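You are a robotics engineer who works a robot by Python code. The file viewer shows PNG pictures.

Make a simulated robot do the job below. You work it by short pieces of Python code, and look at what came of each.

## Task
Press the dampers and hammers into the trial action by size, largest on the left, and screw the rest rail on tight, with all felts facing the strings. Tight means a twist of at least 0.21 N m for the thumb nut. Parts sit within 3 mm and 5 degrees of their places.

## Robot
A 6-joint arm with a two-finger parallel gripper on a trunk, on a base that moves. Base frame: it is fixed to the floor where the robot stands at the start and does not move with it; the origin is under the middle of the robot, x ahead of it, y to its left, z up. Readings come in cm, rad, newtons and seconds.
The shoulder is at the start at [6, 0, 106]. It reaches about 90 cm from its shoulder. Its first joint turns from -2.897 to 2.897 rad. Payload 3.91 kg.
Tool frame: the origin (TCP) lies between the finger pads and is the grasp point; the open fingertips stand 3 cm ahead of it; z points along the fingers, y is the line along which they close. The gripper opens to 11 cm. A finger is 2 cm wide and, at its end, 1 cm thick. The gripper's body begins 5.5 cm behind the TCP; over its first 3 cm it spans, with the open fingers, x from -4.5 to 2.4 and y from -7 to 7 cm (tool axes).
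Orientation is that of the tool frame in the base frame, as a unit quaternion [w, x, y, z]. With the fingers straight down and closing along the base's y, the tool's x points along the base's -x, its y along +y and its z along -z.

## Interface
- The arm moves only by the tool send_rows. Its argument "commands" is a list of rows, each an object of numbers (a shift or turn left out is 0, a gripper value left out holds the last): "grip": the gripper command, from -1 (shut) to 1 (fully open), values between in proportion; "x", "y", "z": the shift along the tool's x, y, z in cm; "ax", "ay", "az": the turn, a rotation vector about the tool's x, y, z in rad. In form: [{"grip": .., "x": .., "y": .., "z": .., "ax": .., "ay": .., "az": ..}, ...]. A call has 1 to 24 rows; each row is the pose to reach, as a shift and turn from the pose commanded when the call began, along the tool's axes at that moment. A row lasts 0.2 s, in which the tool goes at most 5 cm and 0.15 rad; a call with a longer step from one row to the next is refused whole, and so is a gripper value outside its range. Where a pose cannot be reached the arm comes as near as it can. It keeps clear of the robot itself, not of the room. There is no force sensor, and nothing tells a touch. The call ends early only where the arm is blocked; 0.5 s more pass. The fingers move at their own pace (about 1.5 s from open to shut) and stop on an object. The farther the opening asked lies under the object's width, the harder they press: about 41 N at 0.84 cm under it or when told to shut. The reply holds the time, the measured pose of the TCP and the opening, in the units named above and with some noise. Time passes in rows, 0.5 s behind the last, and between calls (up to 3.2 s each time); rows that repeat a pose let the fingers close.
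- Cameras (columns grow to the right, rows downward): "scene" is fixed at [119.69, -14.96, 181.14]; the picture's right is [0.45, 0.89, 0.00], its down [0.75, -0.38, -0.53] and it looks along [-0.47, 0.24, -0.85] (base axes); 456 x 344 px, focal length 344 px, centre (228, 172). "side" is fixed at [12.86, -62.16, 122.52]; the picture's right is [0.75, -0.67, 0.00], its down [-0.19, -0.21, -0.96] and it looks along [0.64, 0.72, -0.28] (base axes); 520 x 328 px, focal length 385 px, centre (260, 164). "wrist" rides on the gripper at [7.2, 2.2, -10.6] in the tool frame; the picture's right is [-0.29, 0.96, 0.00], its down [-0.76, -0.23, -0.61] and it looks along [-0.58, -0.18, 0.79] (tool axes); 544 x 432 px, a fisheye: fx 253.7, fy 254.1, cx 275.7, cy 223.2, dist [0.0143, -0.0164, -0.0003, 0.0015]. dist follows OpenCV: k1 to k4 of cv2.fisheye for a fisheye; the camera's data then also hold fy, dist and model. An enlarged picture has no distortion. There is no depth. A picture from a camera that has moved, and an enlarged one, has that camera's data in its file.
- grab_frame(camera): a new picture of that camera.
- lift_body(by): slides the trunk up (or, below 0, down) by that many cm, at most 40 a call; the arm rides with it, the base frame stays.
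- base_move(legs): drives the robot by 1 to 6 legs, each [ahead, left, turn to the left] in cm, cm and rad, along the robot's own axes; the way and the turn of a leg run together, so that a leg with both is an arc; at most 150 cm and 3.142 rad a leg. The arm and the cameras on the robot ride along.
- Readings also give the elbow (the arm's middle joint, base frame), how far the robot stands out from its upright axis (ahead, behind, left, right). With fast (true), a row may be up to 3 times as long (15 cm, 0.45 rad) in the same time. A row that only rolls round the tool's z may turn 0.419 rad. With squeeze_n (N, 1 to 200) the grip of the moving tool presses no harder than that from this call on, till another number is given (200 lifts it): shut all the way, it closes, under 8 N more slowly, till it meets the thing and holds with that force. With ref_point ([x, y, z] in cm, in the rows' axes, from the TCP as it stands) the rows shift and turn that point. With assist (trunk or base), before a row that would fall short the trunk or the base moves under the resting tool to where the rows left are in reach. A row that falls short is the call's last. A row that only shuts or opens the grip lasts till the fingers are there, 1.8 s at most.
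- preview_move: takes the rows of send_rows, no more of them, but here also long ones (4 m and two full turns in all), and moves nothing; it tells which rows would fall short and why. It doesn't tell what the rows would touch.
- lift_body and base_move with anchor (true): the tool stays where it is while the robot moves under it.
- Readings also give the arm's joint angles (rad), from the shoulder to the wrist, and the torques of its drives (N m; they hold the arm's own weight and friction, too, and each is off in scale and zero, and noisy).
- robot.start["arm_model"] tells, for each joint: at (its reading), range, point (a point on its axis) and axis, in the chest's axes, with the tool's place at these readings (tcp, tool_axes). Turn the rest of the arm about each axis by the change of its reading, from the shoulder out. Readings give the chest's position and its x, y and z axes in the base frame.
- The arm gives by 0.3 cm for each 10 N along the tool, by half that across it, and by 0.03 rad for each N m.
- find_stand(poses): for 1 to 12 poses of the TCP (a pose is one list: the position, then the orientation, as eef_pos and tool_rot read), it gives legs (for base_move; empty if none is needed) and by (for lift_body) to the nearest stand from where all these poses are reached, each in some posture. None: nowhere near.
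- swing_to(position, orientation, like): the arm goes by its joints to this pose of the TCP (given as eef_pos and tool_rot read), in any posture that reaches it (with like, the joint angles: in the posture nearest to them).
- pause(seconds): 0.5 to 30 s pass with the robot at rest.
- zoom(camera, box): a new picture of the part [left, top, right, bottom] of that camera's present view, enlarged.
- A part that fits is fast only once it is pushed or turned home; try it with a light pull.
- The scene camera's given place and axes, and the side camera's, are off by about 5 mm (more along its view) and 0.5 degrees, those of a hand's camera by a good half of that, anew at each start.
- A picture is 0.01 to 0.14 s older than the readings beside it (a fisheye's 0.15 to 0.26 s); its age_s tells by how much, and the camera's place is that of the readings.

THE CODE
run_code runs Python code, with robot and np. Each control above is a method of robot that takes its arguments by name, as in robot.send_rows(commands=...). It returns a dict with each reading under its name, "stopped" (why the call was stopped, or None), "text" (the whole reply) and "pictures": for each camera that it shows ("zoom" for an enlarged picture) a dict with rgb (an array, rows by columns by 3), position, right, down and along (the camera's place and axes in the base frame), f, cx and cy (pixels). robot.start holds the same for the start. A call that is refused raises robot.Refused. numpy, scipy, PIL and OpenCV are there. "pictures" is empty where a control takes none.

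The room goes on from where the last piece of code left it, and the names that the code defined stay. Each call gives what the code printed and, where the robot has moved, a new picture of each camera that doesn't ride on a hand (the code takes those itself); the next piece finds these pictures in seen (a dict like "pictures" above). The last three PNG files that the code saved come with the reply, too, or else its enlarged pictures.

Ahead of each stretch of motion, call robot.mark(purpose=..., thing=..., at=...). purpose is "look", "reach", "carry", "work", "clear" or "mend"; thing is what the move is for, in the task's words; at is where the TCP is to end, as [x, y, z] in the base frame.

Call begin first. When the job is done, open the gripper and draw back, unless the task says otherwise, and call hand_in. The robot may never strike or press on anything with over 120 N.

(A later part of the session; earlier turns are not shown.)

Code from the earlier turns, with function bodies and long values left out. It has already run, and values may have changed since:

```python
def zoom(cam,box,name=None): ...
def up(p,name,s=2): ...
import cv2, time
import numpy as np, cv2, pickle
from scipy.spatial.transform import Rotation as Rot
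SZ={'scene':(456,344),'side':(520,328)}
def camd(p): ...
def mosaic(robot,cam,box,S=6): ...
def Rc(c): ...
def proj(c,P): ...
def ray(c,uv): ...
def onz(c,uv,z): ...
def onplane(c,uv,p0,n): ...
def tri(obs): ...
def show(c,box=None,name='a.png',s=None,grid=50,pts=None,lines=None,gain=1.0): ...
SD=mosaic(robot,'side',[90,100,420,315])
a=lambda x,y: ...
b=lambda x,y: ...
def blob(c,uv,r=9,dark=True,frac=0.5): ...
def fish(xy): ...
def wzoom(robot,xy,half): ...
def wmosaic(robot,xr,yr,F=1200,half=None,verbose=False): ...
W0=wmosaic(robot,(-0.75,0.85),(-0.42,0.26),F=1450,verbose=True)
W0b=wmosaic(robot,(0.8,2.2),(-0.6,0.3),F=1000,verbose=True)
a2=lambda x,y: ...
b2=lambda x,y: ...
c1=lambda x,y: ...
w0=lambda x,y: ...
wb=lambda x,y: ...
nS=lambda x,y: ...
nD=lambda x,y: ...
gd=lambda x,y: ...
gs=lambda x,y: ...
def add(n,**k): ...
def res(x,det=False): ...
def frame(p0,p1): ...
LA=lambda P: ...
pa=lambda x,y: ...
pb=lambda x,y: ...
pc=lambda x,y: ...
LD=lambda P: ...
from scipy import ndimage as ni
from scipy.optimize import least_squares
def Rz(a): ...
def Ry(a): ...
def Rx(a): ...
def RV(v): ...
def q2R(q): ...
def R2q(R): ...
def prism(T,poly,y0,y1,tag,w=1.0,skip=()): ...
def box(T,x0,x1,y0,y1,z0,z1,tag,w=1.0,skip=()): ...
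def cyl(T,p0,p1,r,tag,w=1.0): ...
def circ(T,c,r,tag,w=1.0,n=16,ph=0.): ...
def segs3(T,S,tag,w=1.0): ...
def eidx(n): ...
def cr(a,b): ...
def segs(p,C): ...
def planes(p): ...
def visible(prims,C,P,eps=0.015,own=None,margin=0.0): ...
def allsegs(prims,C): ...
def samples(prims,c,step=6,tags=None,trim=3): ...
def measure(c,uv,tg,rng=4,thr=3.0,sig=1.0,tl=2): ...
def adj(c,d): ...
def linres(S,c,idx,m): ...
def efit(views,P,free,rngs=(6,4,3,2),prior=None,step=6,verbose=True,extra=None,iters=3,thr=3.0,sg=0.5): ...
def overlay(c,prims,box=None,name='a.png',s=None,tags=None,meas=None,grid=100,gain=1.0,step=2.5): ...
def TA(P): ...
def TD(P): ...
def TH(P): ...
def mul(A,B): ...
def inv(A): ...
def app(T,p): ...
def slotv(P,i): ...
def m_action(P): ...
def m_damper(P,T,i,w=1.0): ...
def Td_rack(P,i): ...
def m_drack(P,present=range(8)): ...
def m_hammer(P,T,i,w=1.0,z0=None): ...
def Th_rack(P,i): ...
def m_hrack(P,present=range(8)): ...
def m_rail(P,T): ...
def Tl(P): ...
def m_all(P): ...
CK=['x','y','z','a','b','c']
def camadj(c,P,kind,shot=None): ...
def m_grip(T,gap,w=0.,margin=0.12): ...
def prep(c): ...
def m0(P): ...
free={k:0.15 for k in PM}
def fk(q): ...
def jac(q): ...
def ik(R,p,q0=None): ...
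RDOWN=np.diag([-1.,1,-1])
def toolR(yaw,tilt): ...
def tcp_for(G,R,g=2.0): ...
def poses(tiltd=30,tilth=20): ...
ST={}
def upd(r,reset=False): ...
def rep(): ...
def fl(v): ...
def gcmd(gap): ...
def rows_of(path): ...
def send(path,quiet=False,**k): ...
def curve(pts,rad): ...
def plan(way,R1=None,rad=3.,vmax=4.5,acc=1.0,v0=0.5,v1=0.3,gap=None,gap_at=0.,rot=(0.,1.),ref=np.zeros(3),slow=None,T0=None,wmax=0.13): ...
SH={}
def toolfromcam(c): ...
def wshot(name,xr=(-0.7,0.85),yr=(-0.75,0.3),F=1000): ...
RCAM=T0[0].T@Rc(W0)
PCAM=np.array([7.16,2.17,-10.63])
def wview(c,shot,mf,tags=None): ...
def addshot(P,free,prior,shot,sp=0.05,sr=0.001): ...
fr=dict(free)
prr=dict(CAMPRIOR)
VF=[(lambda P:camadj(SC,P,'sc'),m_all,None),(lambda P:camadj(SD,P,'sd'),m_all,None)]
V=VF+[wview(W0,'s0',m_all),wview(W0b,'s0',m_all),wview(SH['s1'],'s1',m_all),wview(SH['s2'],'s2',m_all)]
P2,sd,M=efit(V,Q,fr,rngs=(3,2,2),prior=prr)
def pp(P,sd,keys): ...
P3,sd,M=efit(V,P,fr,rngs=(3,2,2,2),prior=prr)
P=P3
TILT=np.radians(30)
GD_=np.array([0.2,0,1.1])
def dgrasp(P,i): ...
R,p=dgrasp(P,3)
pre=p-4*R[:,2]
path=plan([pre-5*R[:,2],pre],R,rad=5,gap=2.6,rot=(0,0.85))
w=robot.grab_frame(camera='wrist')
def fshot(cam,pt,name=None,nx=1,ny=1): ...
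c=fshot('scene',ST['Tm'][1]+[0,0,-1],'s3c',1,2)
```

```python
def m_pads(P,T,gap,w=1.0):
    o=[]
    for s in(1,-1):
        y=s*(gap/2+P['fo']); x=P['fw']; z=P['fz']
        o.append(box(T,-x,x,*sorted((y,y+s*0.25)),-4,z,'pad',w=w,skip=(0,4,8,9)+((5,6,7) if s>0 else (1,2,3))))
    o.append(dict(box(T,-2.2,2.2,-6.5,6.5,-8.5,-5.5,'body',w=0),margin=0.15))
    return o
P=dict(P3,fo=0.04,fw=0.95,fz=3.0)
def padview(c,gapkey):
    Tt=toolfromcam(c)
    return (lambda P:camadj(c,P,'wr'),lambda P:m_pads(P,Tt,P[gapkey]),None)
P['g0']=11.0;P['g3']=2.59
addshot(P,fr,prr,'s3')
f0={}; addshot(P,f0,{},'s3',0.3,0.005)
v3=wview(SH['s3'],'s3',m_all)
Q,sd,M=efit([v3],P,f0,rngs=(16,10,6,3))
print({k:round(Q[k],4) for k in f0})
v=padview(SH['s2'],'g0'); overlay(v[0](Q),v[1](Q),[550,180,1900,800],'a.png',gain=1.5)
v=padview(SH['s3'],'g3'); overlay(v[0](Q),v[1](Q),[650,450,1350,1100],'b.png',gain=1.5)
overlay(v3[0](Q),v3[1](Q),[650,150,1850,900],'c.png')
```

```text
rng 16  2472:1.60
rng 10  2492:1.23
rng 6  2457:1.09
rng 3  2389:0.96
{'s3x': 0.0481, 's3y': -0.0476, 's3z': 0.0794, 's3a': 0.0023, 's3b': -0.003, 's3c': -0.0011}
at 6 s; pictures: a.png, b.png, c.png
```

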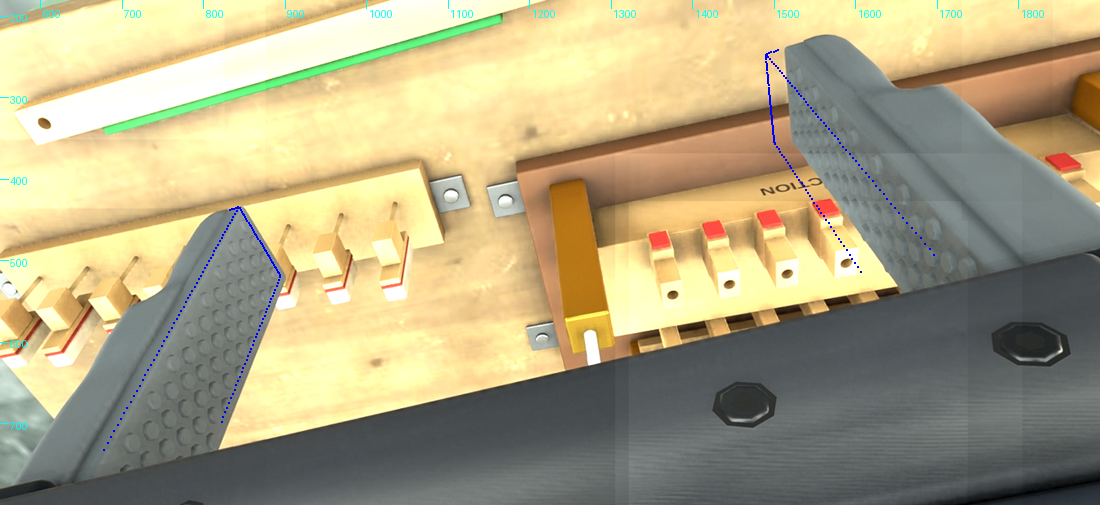

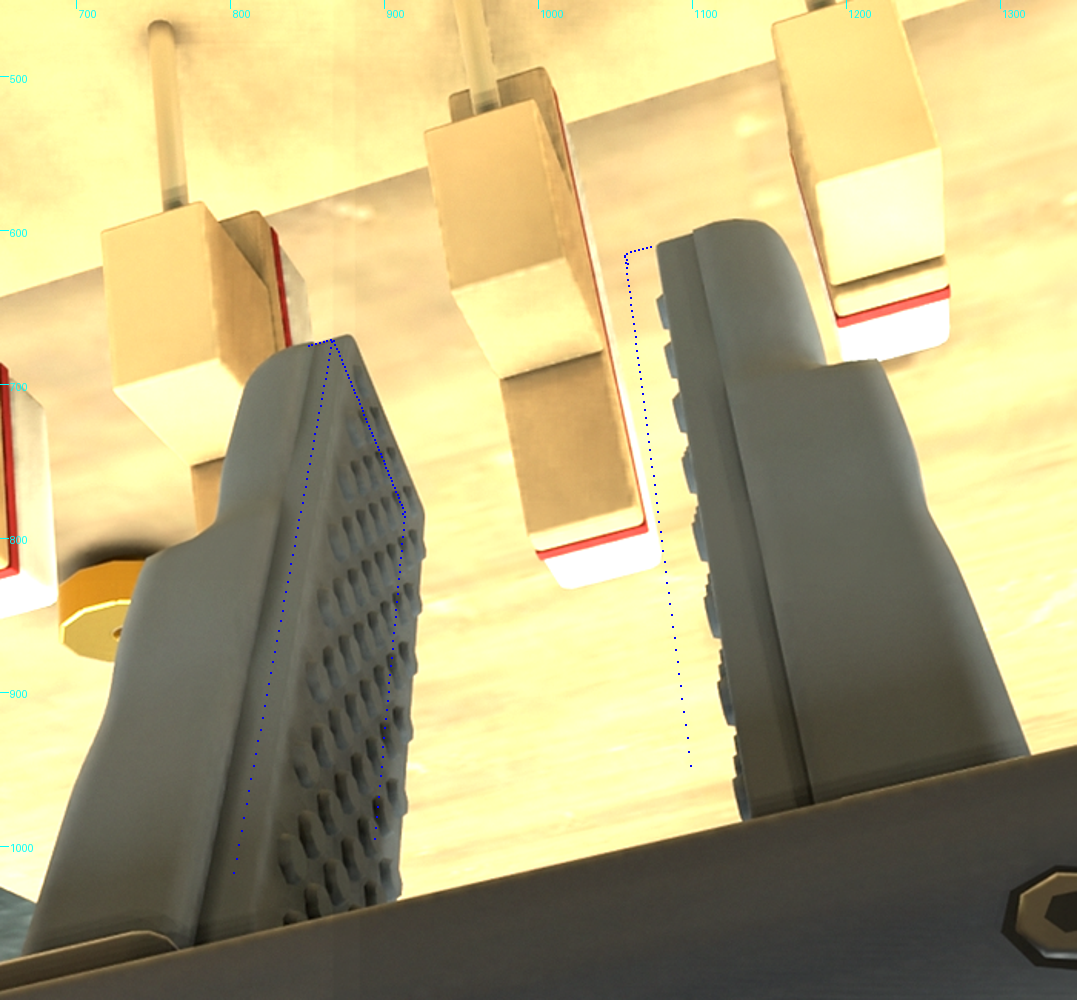

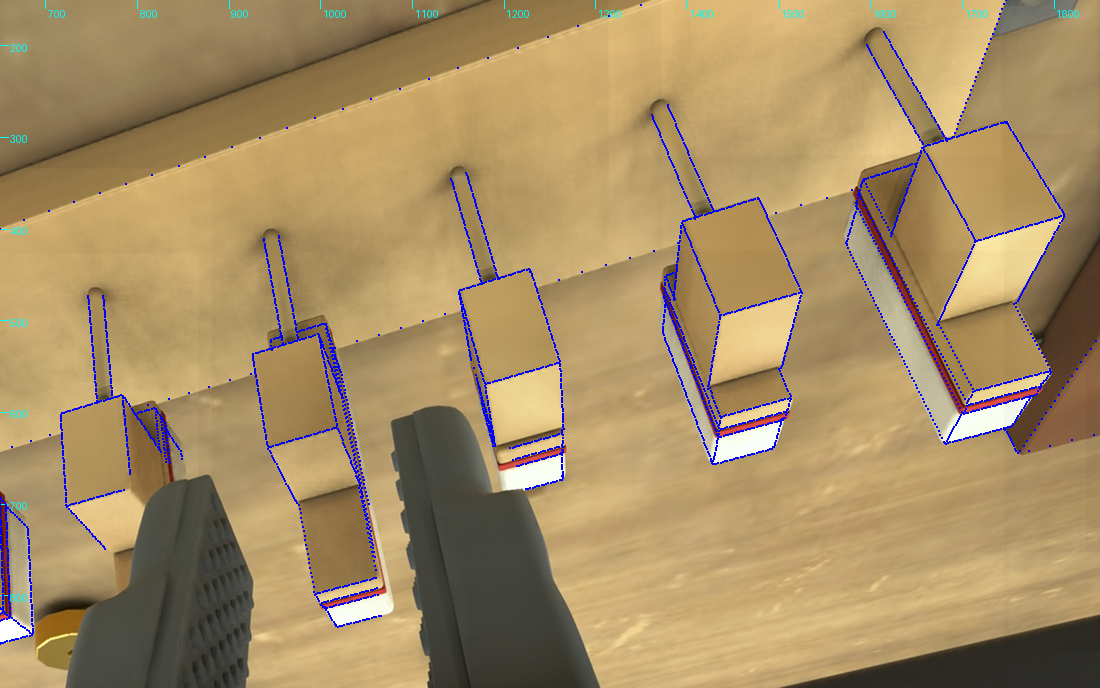

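```python
obs=[(W0,11.0,(1,1),(1550+164/1.818,50+135/1.818)),(W0,11.0,(-1,1),(1550+190/1.818,50+470/1.818)),(W0,11.0,(-1,-1),(150+942/1.869,450+238/1.869)),
(SH['s2'],11.0,(1,-1),(550+244/0.815,180+206/0.815)),(SH['s3'],2.59,(1,-1),(650+350/1.538,450+335/1.538)),(SH['s3'],2.59,(-1,-1),(650+424/1.538,450+515/1.538)),(SH['s3'],2.59,(1,1),(650+656/1.538,450+243/1.538))]
def rs(x):
    Z=dict(Q,wrx=x[0],wry=x[1],wrz=x[2]); r=[]
    for c,g,(sx,sy),uv in obs: r+=list(proj(camadj(c,Z,'wr'),app(toolfromcam(c),(sx*x[3],sy*(g/2+x[4]),3.0)))-uv)
    return np.array(r)
s=least_squares(rs,[0,0,0,0.95,0.04]); print(s.x,s.fun.round(1))
# keep the cameras where they are in the world while the mount changes: shift the world instead
dw=Rc(SH['s3'])@(s.x[:3]-np.array([Q['wrx'],Q['wry'],Q['wrz']])); print(dw)
P=dict(Q,wrx=s.x[0],wry=s.x[1],wrz=s.x[2],fw=s.x[3],fo=s.x[4])
def shiftworld(P,d):
    for o in 'ADHL': P[o+'x']+=d[0]; P[o+'y']+=d[1]
    P['zt']+=d[2]
    for o in('sc','sd'):
        for k,v in zip('xyz',d): P[o+k]+=v
shiftworld(P,dw)
for n in('s0','s1','s2'):
    e=dw-Rc(SH[n])@(s.x[:3]-np.array([Q['wrx'],Q['wry'],Q['wrz']]))
    for k,v in zip('xyz',e): P[n+k]+=v
P.update(dv2=0.59,dv3=0.59,dv4=0.59)
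for i in range(8):
    for k,sg_ in(('ddx',0.02),('ddy',0.02),('drx',0.02),('dry',0.03)): P[k+str(i)]=0.; fr[k+str(i)]=sg_; prr[k+str(i)]=0.
fr.update(fo=0.05,fw=0.05,fz=0.02,g0=0.02,g3=0.02,pitch=0.003,dpitch=0.004); prr.update(fz=3.0,g0=11.0,g3=2.59,pitch=3.0,dpitch=3.6)
SH['s2']['ks']=1.0
V=VF+[wview(W0,'s0',m_all),wview(W0b,'s0',m_all),wview(SH['s1'],'s1',m_all),wview(SH['s2'],'s2',m_all),v3,padview(SH['s0'],'g0'),padview(SH['s2'],'g0'),padview(SH['s3'],'g3')]
t0=time.time()
P4,sd,M=efit(V,P,fr,rngs=(5,4,3,3,2),prior=prr); print(time.time()-t0)
pp(P4,sd,['zt','Ax','Ay','Ayaw','Dx','Dy','Dyaw','Hx','Hy','Hyaw','wu','d0','d1','d2','d3','d4','dv','dv2','dv3','dv4','dh','dz','dwr','wr','fo','fw']+list(prr)+['dyaw%d'%i for i in range(8)]+['dL%d'%i for i in range(8)])
Q=P4
v=padview(SH['s2'],'g0'); overlay(v[0](Q),v[1](Q),[550,180,1900,800],'a.png',gain=1.5)
v=padview(SH['s3'],'g3'); overlay(v[0](Q),v[1](Q),[650,450,1350,1100],'b.png',gain=1.5)
overlay(v3[0](Q),v3[1](Q),[650,150,1850,900],'c.png')
```

```text
[-0.131  0.158  0.356  0.972  0.08 ] [-0.1  0.2  0.1 -0.1  0.6 -0.2 -1.2 -0.2  0.  -0.8 -0.1  0.   0.4  1. ]
[ 0.147 -0.263 -0.144]
rng 5  2342:0.30 3844:0.34 291:0.24 745:0.27 2343:0.29 1603:0.26 2621:0.52 186:0.66 199:0.57 157:0.95
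rng 4  2317:0.29 3859:0.31 339:0.25 748:0.27 2351:0.28 1669:0.25 2704:0.48 169:0.61 199:0.54 166:1.16
rng 3  2318:0.27 3848:0.29 336:0.24 740:0.26 2348:0.27 1666:0.24 2703:0.45 151:0.48 196:0.44 153:1.00
rng 3  2314:0.27 3849:0.28 336:0.23 746:0.26 2348:0.27 1663:0.24 2702:0.43 152:0.47 195:0.43 153:0.99
rng 2  2307:0.26 3802:0.26 336:0.23 742:0.24 2322:0.25 1649:0.23 2650:0.39 142:0.39 165:0.26 141:0.60
43.03566026687622
zt 79.7973±0.2926; Ax 74.3971±0.0493; Ay 21.8989±0.0394; Ayaw -0.0655±0.0007; Dx 67.8942±0.0452; Dy -16.2787±0.0335; Dyaw -0.0649±0.0007; Hx 72.9281±0.0633; Hy 60.5970±0.0573; Hyaw -0.0657±0.0007; wu 6.9817±0.0070; d0 -0.7082±0.0077; d1 1.0758±0.0080; d2 1.4366±0.0083; d3 1.6807±0.0083; d4 2.6330±0.0085; dv 0.5893±0.0008; dv2 0.5643±0.0028; dv3 0.5888±0.0020; dv4 0.5593±0.0021; dh 1.9447±0.0024; dz 4.6521±0.2888; dwr 0.1436±0.0008; wr 0.1452±0.0023; fo 0.0667±0.0125; fw 0.9707±0.0035; scx -0.8459±0.0775; scy 0.0368±0.0623; scz -1.3146±0.0705; sca -0.0066±0.0002; scb -0.0037±0.0005; scc -0.0001±0.0007; sdx -0.2572±0.0612; sdy -0.0670±0.0528; sdz 0.3296±0.0557; sda -0.0002±0.0001; sdb 0.0023±0.0005; sdc 0.0020±0.0007; wrx -0.1222±0.0071; wry 0.2023±0.0164; wrz 0.3639±0.0470; wra 0.0057±0.0006; wrb -0.0001±0.0005; wrc 0.0088±0.0003; s0x 0.0263±0.0350; s0y 0.0070±0.0326; s0z -0.0303±0.0342; s0a 0.0001±0.0004; s0b 0.0006±0.0006; s0c 0.0006±0.0005; s1x -0.4097±0.0371; s1y -0.4797±0.0318; s1z -0.1335±0.0331; s1a 0.0005±0.0004; s1b 0.0014±0.0007; s1c -0.0004±0.0006; s2x 0.0202±0.0332; s2y 0.0269±0.0314; s2z -0.0032±0.0309; s2a -0.0007±0.0004; s2b -0.0003±0.0006; s2c 0.0004±0.0006; s3x -0.0400±0.0341; s3y -0.0326±0.0305; s3z 0.0380±0.0343; s3a 0.0015±0.0003; s3b 0.0010±0.0006; s3c -0.0008±0.0006; ddx0 0.0056±0.0080; ddy0 0.0003±0.0034; drx0 0.0030±0.0013; dry0 0.0341±0.0016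; ddx1 0.0028±0.0080; ddy1 0.0021±0.0030; drx1 0.0009±0.0015; dry1 0.0349±0.0019; ddx2 -0.0057±0.0085; ddy2 -0.0076±0.0029; drx2 -0.0059±0.0017; dry2 0.0366±0.0028; ddx3 0.0018±0.0078; ddy3 0.0071±0.0025; drx3 0.0045±0.0012; dry3 0.0370±0.0017; ddx4 -0.0014±0.0078; ddy4 0.0065±0.0029; drx4 0.0035±0.0020; dry4 0.0364±0.0020; ddx5 0.0027±0.0078; ddy5 0.0030±0.0033; drx5 0.0035±0.0020; dry5 0.0355±0.0019; ddx6 -0.0036±0.0076; ddy6 0.0053±0.0032; drx6 0.0006±0.0016; dry6 0.0363±0.0014; ddx7 -0.0022±0.0078; ddy7 0.0066±0.0037; drx7 0.0034±0.0020; dry7 0.0353±0.0016; fz 2.9961±0.0197; g0 11.0045±0.0191; g3 2.5845±0.0186; pitch 3.0012±0.0020; dpitch 3.6019±0.0024; dyaw0 0.0010±0.0016; dyaw1 -0.0022±0.0016; dyaw2 0.0002±0.0016; dyaw3 0.0040±0.0017; dyaw4 -0.0032±0.0020; dyaw5 0.0014±0.0017; dyaw6 -0.0034±0.0018; dyaw7 -0.0029±0.0018; dL0 4.7221±0.0080; dL1 3.2210±0.0083; dL2 2.2332±0.0117; dL3 5.7257±0.0083; dL4 4.2230±0.0136; dL5 2.7150±0.0083; dL6 5.2234±0.0080; dL7 3.7149±0.0078
at 6 s; pictures: a.png, b.png, c.png
```

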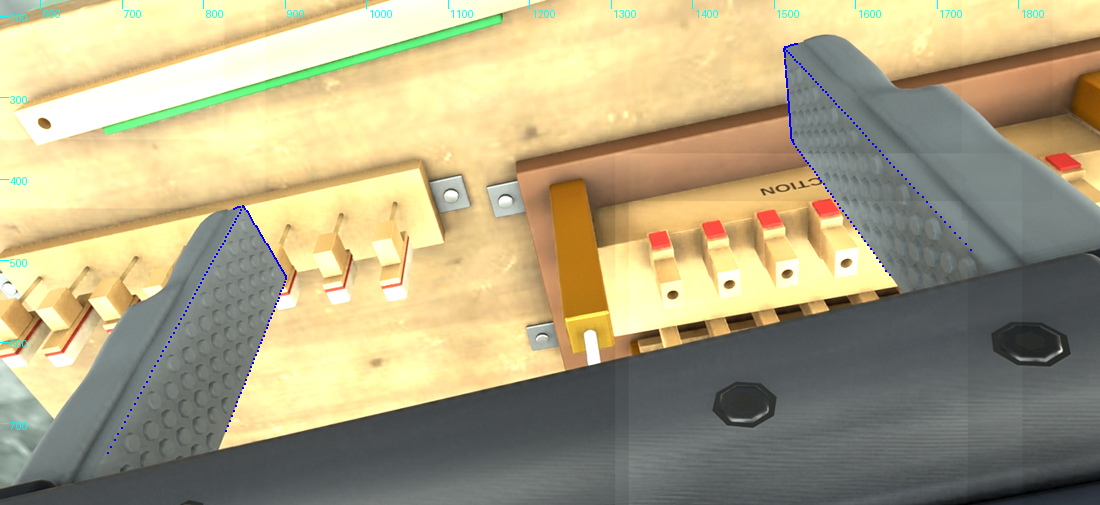

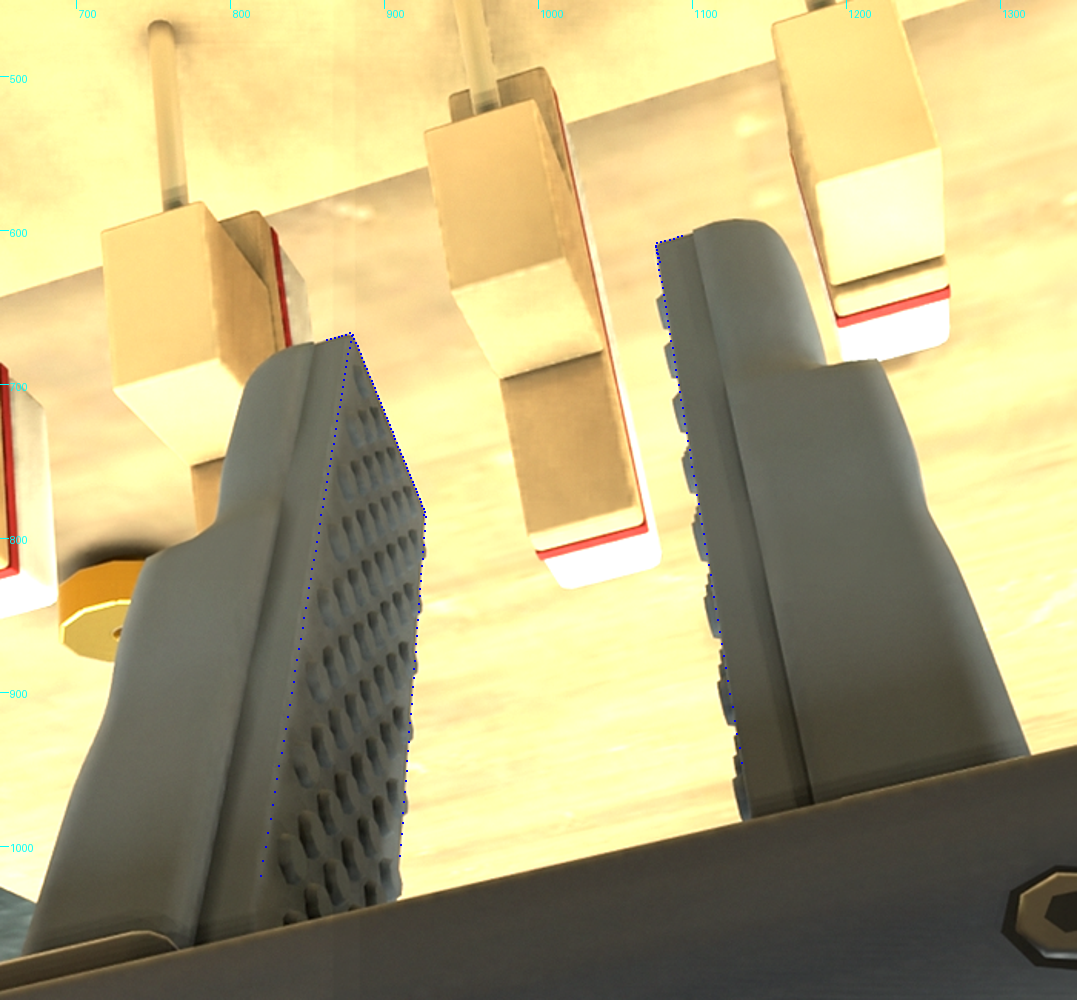

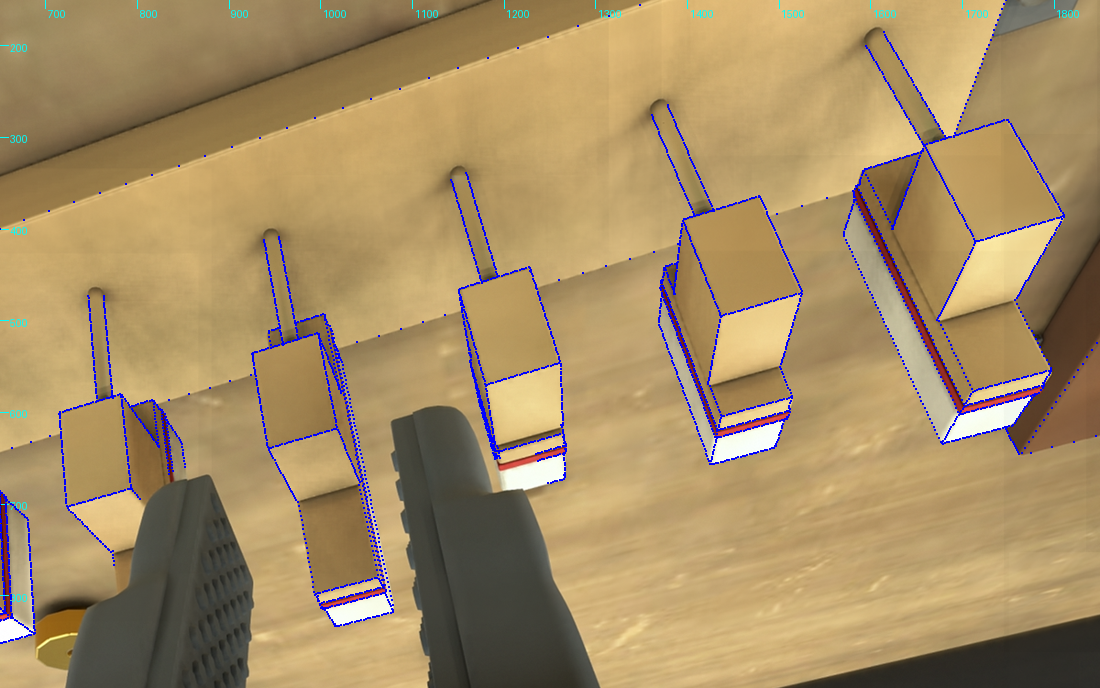

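```python
P=dict(P4)
def tooltrue(c,P,shot):
    a=camadj(c,P,'wr',shot); d=np.array([P['wr'+k] for k in CK]); R0=Rc(a)@RV(d[3:]).T; pos=a['position']-R0@d[:3]
    R=R0@RCAM.T; return R,pos-R@PCAM
def dT(A,B): return A[1]-B[1],Rot.from_matrix(A[0]@B[0].T).as_rotvec().round(4)
Tt=tooltrue(SH['s3'],P,'s3'); print(Tt[1],'true-cmd',dT(Tt,ST['Tc']),'true-meas',dT(Tt,ST['Tm']))
def tocmd(T,Tt,Tc=None):
    Tc=Tc or ST['Tc']; return T[0]@Tt[0].T@Tc[0],T[1]-Tt[1]+Tc[1]
def dgrasp(P,i):
    T=mul(TD(P),(Ry(0.035),np.array([0,(3.5-i)*P['dpitch'],P['dz']]))); R=T[0]@toolR(0,TILT); return R,app(T,GD_)-2.0*R[:,2]
Tg=dgrasp(P,3); Rq,pq=tocmd(Tg,Tt); print(Tg[1],pq,Tt[0].T@(Tg[1]-Tt[1]))
path=plan([pq],Rq,vmax=1.5,acc=0.6,v1=0.2)
robot.mark(purpose='reach',thing='largest damper',at=fl(pq))
send(path)
c=wshot('s4a',(-0.45,0.45),(-0.8,0.1),F=1100); show(c,None,'a.png',grid=200)
def locate(c,shot,mf,P,tags=None,rngs=(10,6,3,2),verbose=False,sp=0.1,sr=0.002):
    f0={}; addshot(P,f0,{},shot,sp,sr)
    Q,sd,M=efit([wview(c,shot,mf,tags)],P,f0,rngs=rngs,verbose=verbose,prior={k:0. for k in f0})
    P.update({k:Q[k] for k in f0}); Tt=tooltrue(c,P,shot)
    print(shot,'corr',np.array([Q[k] for k in f0]).round(4),'sd',np.array([sd[k] for k in f0]).round(4),len(M[0][0]))
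    print('   true',Tt[1],'true-cmd',*dT(Tt,ST['Tc']),'true-meas',*dT(Tt,ST['Tm']))
    return Tt
Tt=locate(c,'s4a',m_drack,P); print('err',dT(Tt,Tg))
```

```text
[ 65.234 -14.137  90.774] true-cmd (array([ 0.001, -0.083, -0.19 ]), array([-0.002,  0.004,  0.001])) true-meas (array([-0.126, -0.137, -0.146]), array([-0.002,  0.   , -0.001]))
[ 67.312 -14.436  87.308] [ 67.311 -14.353  87.498] [-0.095 -0.16   4.048]
t 8.7 pos [ 67.32 -14.48  87.52] m-c [ 0.009 -0.127  0.022] rot m-c [-0.004 -0.005 -0.001] gap 2.57 stopped None
   q [0.937, 0.777, 0.0, 1.285, 0.524, 0.812, -1.18] tau [-0.26, -20.26, 0.35, -6.69, 0.23, -0.1, 0.06] chest [20.79, 27.56, 95.95]
s4a corr [-0.03  -0.073  0.063  0.004  0.002  0.002] sd [0.005 0.006 0.006 0.    0.001 0.   ] 995
   true [ 67.312 -14.479  87.412] true-cmd [ 0.001 -0.126 -0.086] [-0.004 -0.003  0.002] true-meas [-0.008  0.001 -0.108] [0.    0.002 0.003]
err (array([-0.   , -0.043,  0.104]), array([-0.002, -0.007,  0.001]))
at 9 s; pictures: scene, side, a.png
```

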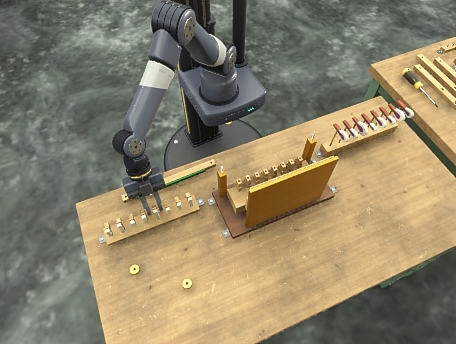

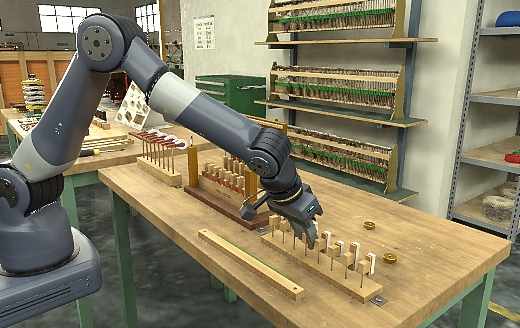

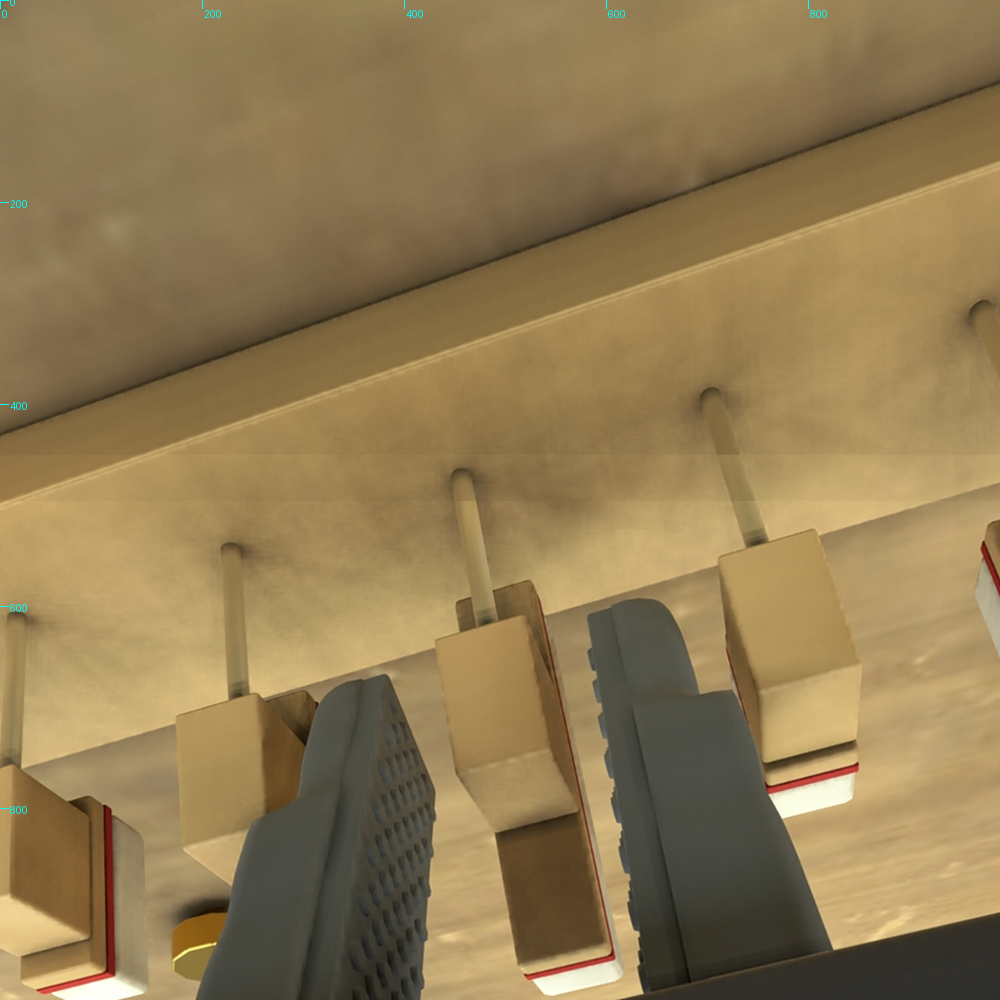

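```python
def grip(gap,**k):
    R,p=ST['Tc']; return send([(R,p,gap)],**k)
grip(0)
c=wshot('s4b',(-0.45,0.45),(-0.8,0.1),F=1100)
Tt=locate(c,'s4b',m_drack,P,tags=lambda t:not t.startswith('d3'))
# damper pose in the tool frame
def Tof(P,n): return RV([P[n+'a'],P[n+'b'],P[n+'c']]),np.array([P[n+'x'],P[n+'y'],P[n+'z']])
Trel0=mul(inv(Tt),Td_rack(P,3))
f0={}; addshot(P,f0,{},'q',0.1,0.03)
Tn=toolfromcam(c)
def mh(P): return m_damper(P,mul(mul(Tn,Trel0),Tof(P,'q')),3)+m_grip(Tn,ST['gap'],margin=0.03)
Q,sd,M=efit([(lambda P:camadj(c,P,'wr'),mh,None)],P,f0,rngs=(8,5,3,2),step=4); pp(Q,sd,f0)
Trel=mul(Trel0,Tof(Q,'q')); print(Trel0,Trel)
overlay(camadj(c,Q,'wr'),mh(Q),[300,450,750,990],'a.png')
c2=fshot('side',Tt[1]+[0,0,-1],'s4bd'); overlay(camadj(c2,P,'sd'),m_damper(P,mul(Tt,Trel),3)+m_grip(Tt,ST['gap'],margin=0),None,'b.png')
```

```text
t 9.5 pos [ 67.28 -14.44  87.54] m-c [-0.031 -0.087  0.042] rot m-c [-0.002  0.002 -0.   ] gap 1.16 stopped None
   q [0.935, 0.778, 0.0, 1.281, 0.515, 0.82, -1.171] tau [-1.39, -20.25, -0.17, -6.75, 0.46, -0.25, 0.05] chest [20.78, 27.56, 95.95]
s4b corr [-0.067 -0.014 -0.069  0.001  0.001  0.   ] sd [0.005 0.006 0.006 0.    0.001 0.   ] 840
   true [ 67.27  -14.452  87.449] true-cmd [-0.041 -0.099 -0.049] [0.    0.003 0.002] true-meas [-0.01  -0.012 -0.091] [0.002 0.002 0.003]
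rng 8  145:0.85
rng 5  143:0.70
rng 3  143:0.52
rng 2  139:0.52
qx 0.0216±0.0105; qy -0.0213±0.0024; qz 0.0005±0.0059; qa 0.0040±0.0015; qb -0.0039±0.0024; qc -0.0001±0.0020
(array([[-0.865,  0.001, -0.502],
       [ 0.002,  1.   , -0.002],
       [ 0.502, -0.003, -0.865]]), array([0.753, 0.019, 2.997])) (array([[-0.867, -0.001, -0.499],
       [ 0.002,  1.   , -0.006],
       [ 0.499, -0.007, -0.867]]), array([ 0.734, -0.002,  3.007]))
at 10 s; pictures: scene, side, a.png, b.png
```

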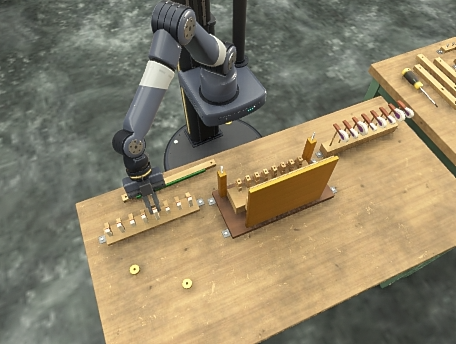

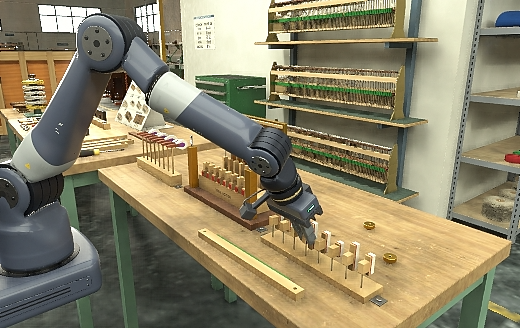

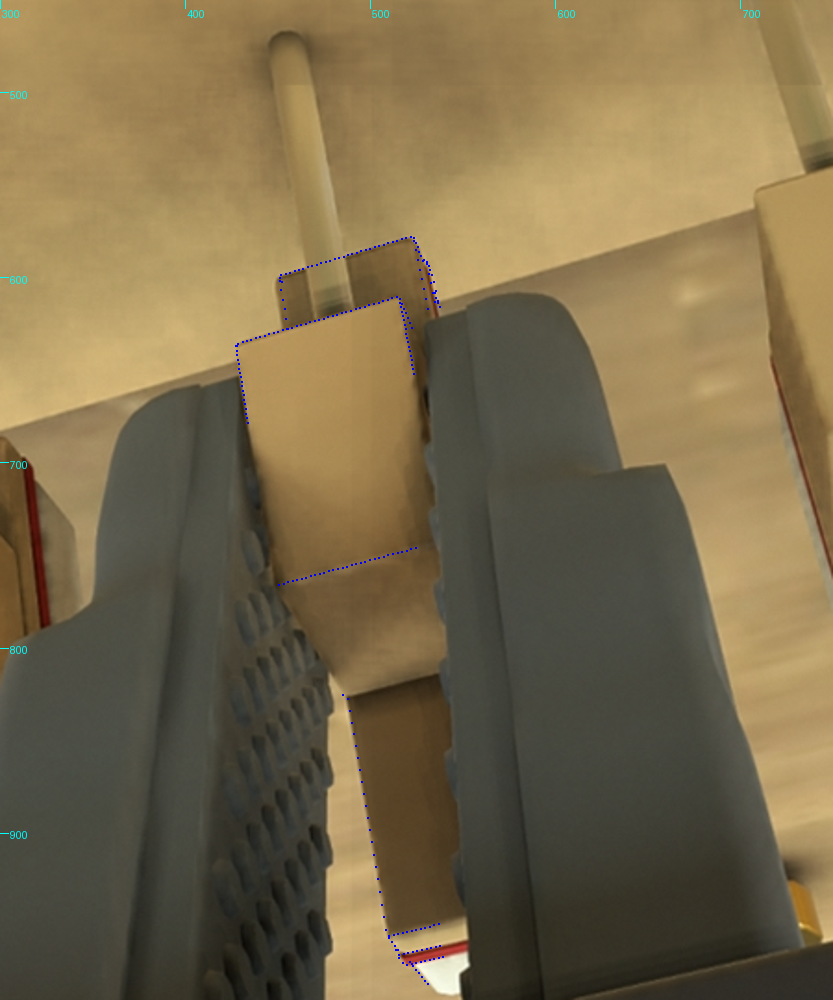

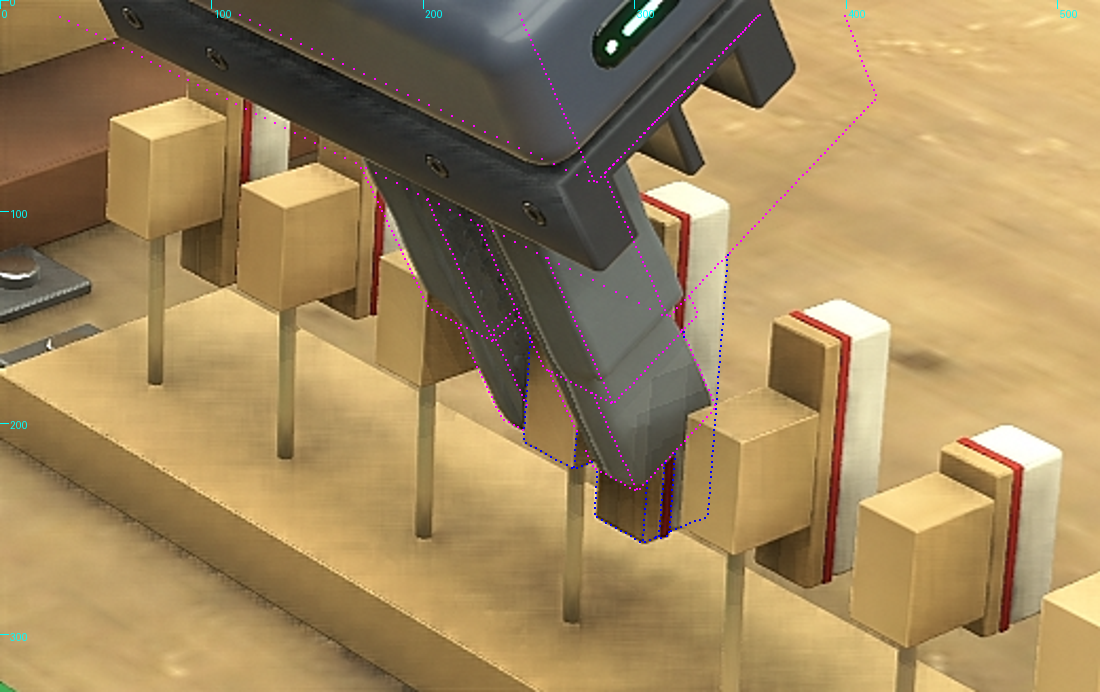

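```python
sdc=camadj(SD,P,'sd'); T=TA(P)
import matplotlib; matplotlib.use('Agg'); import matplotlib.pyplot as plt
fig,ax=plt.subplots(2,1,figsize=(11,9))
def samp(c,pts):
    uv=proj(c,pts)-0.5; return cv2.remap(c['f32'],uv[None,:,0].astype(np.float32),uv[None,:,1].astype(np.float32),cv2.INTER_LINEAR)[0]
zz=np.arange(15,16.6,0.01)
for i in range(8):
    ax[0].plot(zz,samp(sdc,app(T,np.c_[0*zz+P['wu'],0*zz+slotv(P,i),zz]))[:,2])
uu=np.arange(9,11,0.01)
for i in range(4):
    s_=np.mean([samp(sdc,app(T,np.c_[uu,0*uu+slotv(P,i),0*uu+z])) for z in np.arange(19,22,0.2)],0); ax[1].plot(uu,s_[:,0]/s_[:,1])
ax[0].grid();ax[1].grid();plt.savefig('a.png');plt.close()
print({k:round(P[k],3) for k in('zt','lz','uz','w0','wh','pz','su','sv','dz','rh','hz','qh','mh')})
```

```text
Traceback (most recent call last):
  File "code26", line 3, in <module>
    import matplotlib; matplotlib.use('Agg'); import matplotlib.pyplot as plt
    ^^^^^^^^^^^^^^^^^
ModuleNotFoundError: No module named 'matplotlib'
at 10 s; pictures: none, as the robot has not moved
```

```python
def samp(c,pts):
    uv=proj(c,pts)-0.5; return cv2.remap(c['f32'],uv[None,:,0].astype(np.float32),uv[None,:,1].astype(np.float32),cv2.INTER_LINEAR)[0]
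zz=np.arange(15,16.6,0.01)
for i in range(8):
    s_=samp(sdc,app(T,np.c_[0*zz+P['wu'],0*zz+slotv(P,i),zz]))[:,2]; g=ni.gaussian_filter1d(s_,3,order=1); print(i,zz[g.argmin()].round(2),end='; ')
uu=np.arange(9,11,0.05); print(); print(uu)
for i in range(4):
    s_=np.mean([samp(sdc,app(T,np.c_[uu,0*uu+slotv(P,i),0*uu+z])) for z in np.arange(19,22,0.2)],0); print((s_[:,0]/s_[:,1]).round(1))
print({k:round(P[k],3) for k in('zt','lz','uz','w0','wh','pz','su','sv','dz','rh','hz','qh','mh')})
```

```text
0 16.0; 1 16.01; 2 16.0; 3 16.01; 4 16.01; 5 16.02; 6 16.02; 7 16.02; 
[ 9.    9.05  9.1   9.15  9.2   9.25  9.3   9.35  9.4   9.45  9.5   9.55  9.6   9.65  9.7   9.75  9.8   9.85  9.9   9.95 10.   10.05 10.1  10.15 10.2  10.25
 10.3  10.35 10.4  10.45 10.5  10.55 10.6  10.65 10.7  10.75 10.8  10.85 10.9  10.95]
[1.4 1.4 1.4 1.4 1.4 1.4 1.4 1.4 1.4 1.4 1.4 1.4 1.4 1.4 1.4 1.4 1.4 1.7 2.  1.8 2.  2.7 2.8 2.  1.5 1.4 1.4 1.5 1.4 1.4 1.4 1.5 1.4 1.4 1.4 1.4 1.4 1.4 1.4
 1.4]
[1.4 1.4 1.4 1.4 1.4 1.4 1.4 1.4 1.4 1.4 1.4 1.4 1.4 1.4 1.5 1.5 1.5 1.5 1.9 1.8 2.  3.2 2.6 1.7 1.4 1.4 1.4 1.5 1.5 1.4 1.4 1.4 1.5 1.4 1.4 1.4 1.4 1.4 1.5
 1.4]
[1.5 1.5 1.5 1.4 1.4 1.5 1.5 1.5 1.5 1.5 1.5 1.5 1.5 1.5 1.5 1.6 1.8 2.  3.5 2.3 1.5 1.6 1.9 2.  2.9 1.9 1.5 1.5 1.5 1.5 1.5 1.6 1.5 1.5 1.5 1.4 1.5 1.5 1.5
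 1.5]
[1.5 1.5 1.5 1.5 1.5 1.5 1.5 1.5 1.5 1.5 1.5 1.5 1.5 1.5 1.5 1.6 1.6 1.7 2.5 1.6 1.5 1.5 1.8 1.9 2.4 1.6 1.5 1.5 1.5 1.5 1.5 1.5 1.5 1.6 1.4 1.5 1.5 1.5 1.5
 1.5]
{'zt': 79.797, 'lz': 11.167, 'uz': 10.493, 'w0': 10.582, 'wh': 24.579, 'pz': 14.875, 'su': -2.21, 'sv': 15.094, 'dz': 4.652, 'rh': 1.383, 'hz': 13.324, 'qh': 3.79, 'mh': 6.178}
at 10 s; pictures: none, as the robot has not moved
```

```python
P['wz']=16.01; P['sz']=18.35
util=r'''
def m_hand(T,gap):
    o=[]
    for s in(1,-1):
        y0=s*gap/2
        o.append(box(T,-1,1,*sorted((y0,y0+s*1.0)),0.3,3,'fing',w=0))
        o.append(box(T,-1.05,1.05,*sorted((y0,y0+s*1.5)),-4.2,0.5,'fing2',w=0))
        o.append(box(T,-1.3,1.3,*sorted((y0,y0+s*1.7)),-5.5,-4.1,'fing3',w=0))
    o+= [box(T,-2.4,2.4,-7,7,-12.5,-5.5,'body',w=0),box(T,-4.5,-2.4,-2.2,2.2,-11,-5.5,'body2',w=0),box(T,5,10.2,0,4.6,-14.3,-9.2,'cam',w=0),cyl(T,(0,0,-12),(0,0,-27),4.6,'wrist',w=0)]
    return o
def epts(p,step=0.25):
    if p['k']=='c':
        d=p['b']-p['a']; L=np.linalg.norm(d); u=np.cross(d/L,[0.3,0.9,0.1]); u/=np.linalg.norm(u); v=np.cross(d/L,u)
        S=np.array([[p['a']+p['r']*(np.cos(a)*u+np.sin(a)*v),p['b']+p['r']*(np.cos(a)*u+np.sin(a)*v)] for a in np.arange(6)*np.pi/3])
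    else: S=segs(p,None)
    return np.concatenate([a+(b-a)*np.linspace(0,1,int(np.linalg.norm(b-a)/step)+2)[:,None] for a,b in S])
def clearance(path,moving,static,T0=None,top=4,sub=3,off=None,skip=None):
    """moving: prims in the tool frame. lower bounds of the distances along the path"""
    mv=[(p['tag'],epts(p),planes(p)) for p in moving if p['k'] in 'pc']; st=[(p['tag'],epts(p),planes(p)) for p in static if p['k'] in 'pc']
    sc=[(s[1].min(0),s[1].max(0)) for s in st]; best={}; prev=T0 or ST['Tc']
    for k,(R1,p1,_) in enumerate(path):
        for f in np.arange(1,sub+1)/sub:
            R=RV(Rot.from_matrix(R1@prev[0].T).as_rotvec()*f)@prev[0]; p=prev[1]+(p1-prev[1])*f
            if off is not None: R=off[0]@R; p=p+off[1]
            for tm,Pm,(Nm,dm) in mv:
                W=Pm@R.T+p; lo,hi=W.min(0),W.max(0)
                for (ts,Ps,(Ns,ds)),(l2,h2) in zip(st,sc):
                    if np.maximum(l2-hi,lo-h2).max()>3 or (skip and skip(tm,ts)): continue
                    d=min((W@Ns.T-ds).max(1).min(),(((Ps-p)@R)@Nm.T-dm).max(1).min())
                    if d<best.get((tm,ts),(9,))[0]: best[(tm,ts)]=(d,k)
        prev=(R1,p1)
    out=sorted(best.items(),key=lambda kv:kv[1][0])
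    print('clear:',', '.join('%s/%s %.2f@%d'%(a,b,d,k) for (a,b),(d,k) in out[:top])); return out
I4=(np.eye(3),np.zeros(3))
WORLD=dict(drack=set(range(8)),hrack=set(range(8)),dslot={},hslot={},rail='table')
def Td_slot(P,s): return mul(TA(P),(np.eye(3),np.array([P['wu']+0.02,slotv(P,s),P['dseat']])))
def Th_slot(P,s): return mul(TA(P),(np.eye(3),np.array([0,slotv(P,s),P['hseat']])))
def m_world(P,W=None):
    W=W or WORLD
    o=m_action(P)+m_drack(P,W['drack'])+m_hrack(P,W['hrack'])
    o.append(box(TA(P),9.85,P['w0'],-11.5,11.5,2,23.5,'strings',w=0))
    for s,i in W['dslot'].items(): o+=m_damper(P,Td_slot(P,s),i,w=0)
    for s,i in W['hslot'].items(): o+=m_hammer(P,Th_slot(P,s),i,w=0)
    if W['rail']=='table': o+=m_rail(P,Tl(P))
    return o
'''
open('util.py','w').write(util); exec(util)
P['dwz']=P['dz']+1.5; P['dseat']=14.4; P['hseat']=21
WORLD['drack'].discard(3)
def dcarry(P,slot,Trel,Tt,hov=0.5,du=0.0):
    off=(Tt[0]@ST['Tc'][0].T,Tt[1]-ST['Tc'][1]); A=TA(P); v=slotv(P,slot)
    o=app(ST['Tc'],Trel[1]); Rt=A[0]@Trel[0].T
    way=[o+[0,0,9.5],app(A,(2.5,-17,20.6)),app(A,(4.0,v-3.5,20.3)),app(A,(P['wu']+du,v,19.6)),app(A,(P['wu']+du,v,P['wz']+hov))]
    return plan(way,Rt,rad=[5.5,8,3,1.6],ref=Trel[1],slow=[(0,1.6,0.9),(-2,0,1.0)],v0=0.3,v1=0.15,rot=(0.1,0.7))
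path=dcarry(P,0,Trel,Tt,du=-0.05); print(len(path))
out=clearance(path,m_hand(I4,1.2)+m_damper(P,Trel,3),m_world(P),top=12)
print(robot.preview_move(commands=rows_of(path[:24]))['text'])
print(np.array([app((R,p),Trel[1]) for R,p,_ in path]).round(1))
```

```text
21
clear: d3blk/rwire3 -0.57@0, d3felt/strings 0.29@19, fing/rwire3 0.36@0, fing/wire0 0.52@20, d3felt/bar 0.55@17, d3blk/wire0 0.65@20, d3wood/wire0 0.78@18, fing2/d2blk 0.83@0, d3wood/rwire3 0.92@0, fing2/d4blk 0.99@0, fing2/d4red 1.00@0, d3felt/board 1.02@19
every row is in reach
[[ 68.1 -14.4  85.2]
 [ 68.1 -14.4  86.1]
 [ 68.1 -14.4  87.5]
 [ 68.1 -14.3  89.9]
 [ 68.5 -13.4  92.6]
 [ 69.2 -11.6  94.6]
 [ 70.4  -8.5  96. ]
 [ 72.   -4.7  97.3]
 [ 73.6  -0.7  98.5]
 [ 74.9   3.5  99.5]
 [ 76.    7.8 100.1]
 [ 76.7  12.1 100.3]
 [ 77.3  16.6 100.2]
 [ 77.9  21.  100.2]
 [ 78.4  25.3 100.1]
 [ 79.3  28.7 100. ]
 [ 80.8  30.7  99.7]
 [ 81.8  31.7  99. ]
 [ 82.   31.9  97.9]
 [ 82.   31.9  96.9]
 [ 82.   31.9  96.3]]
at 10 s; pictures: scene, side
```

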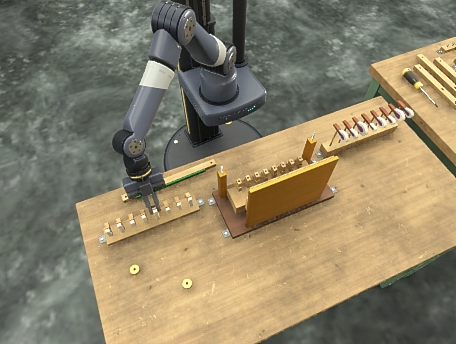

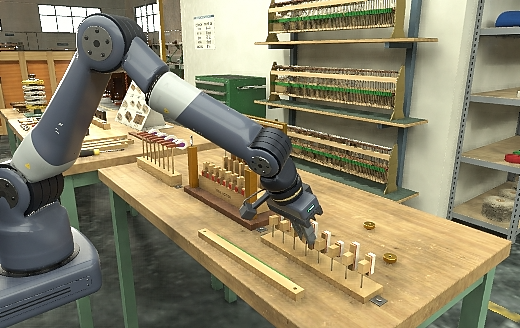

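```python
def dcarry(P,slot,i,Trel,hov=0.5,du=0.0,off=np.zeros(3)):
    A=TA(P); v=slotv(P,slot); low=P['dL%d'%i]/2-P['dh']/2
    o=app(ST['Tc'],Trel[1]); Rt=A[0]@Trel[0].T; z=P['wz']+low+1.2
    way=[o+[0,0,9.5],app(A,(2.5,-17,z+1.6)),app(A,(4.0,v-3.5,z+0.8))+off,app(A,(P['wu']+du,v,z+0.2))+off,app(A,(P['wu']+du,v,P['wz']+hov))+off]
    return plan(way,Rt,rad=[5.5,8,3,1.2],ref=Trel[1],slow=[(0,1.6,0.9),(-2,0,0.9)],v0=0.3,v1=0.15,rot=(0.1,0.7))
path=dcarry(P,0,3,Trel,du=-0.15,hov=0.7); print(len(path))
out=clearance(path,m_hand(I4,1.2)+m_damper(P,Trel,3),m_world(P),top=12,skip=lambda a,b:b=='rwire3')
robot.mark(purpose='carry',thing='largest damper',at=fl(path[-1][1]))
send(path)
c=wshot('s5',(-1.0,0.8),(-1.0,0.2),F=1100); show(c,None,'a.png',grid=200)
c2=fshot('side',ST['Tm'][1]+[0,0,-2],'s5d'); show(c2,None,'b.png')
```

```text
21
clear: d3felt/strings 0.39@19, d3felt/bar 0.64@18, fing/wire0 0.72@20, d3wood/wire0 0.76@18, fing2/d2blk 0.83@0, d3blk/wire0 0.85@20, fing2/d4blk 0.99@0, fing2/d4red 1.00@0, fing2/d4wood 1.03@0, d3red/wire0 1.03@18, fing2/d4felt 1.03@0, fing/strings 1.12@20
t 14.7 pos [81.09 31.99 99.47] m-c [ 0.049 -0.023 -0.01 ] rot m-c [-0.001  0.002  0.004] gap 1.16 stopped None
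   q [-0.108, 0.45, 0.0, 1.421, -0.136, 0.763, 0.253] tau [-0.2, -16.11, 0.02, -7.23, -0.25, -0.52, 0.01] chest [20.84, 27.67, 96.11]
at 15 s; pictures: scene, side, a.png, b.png
```

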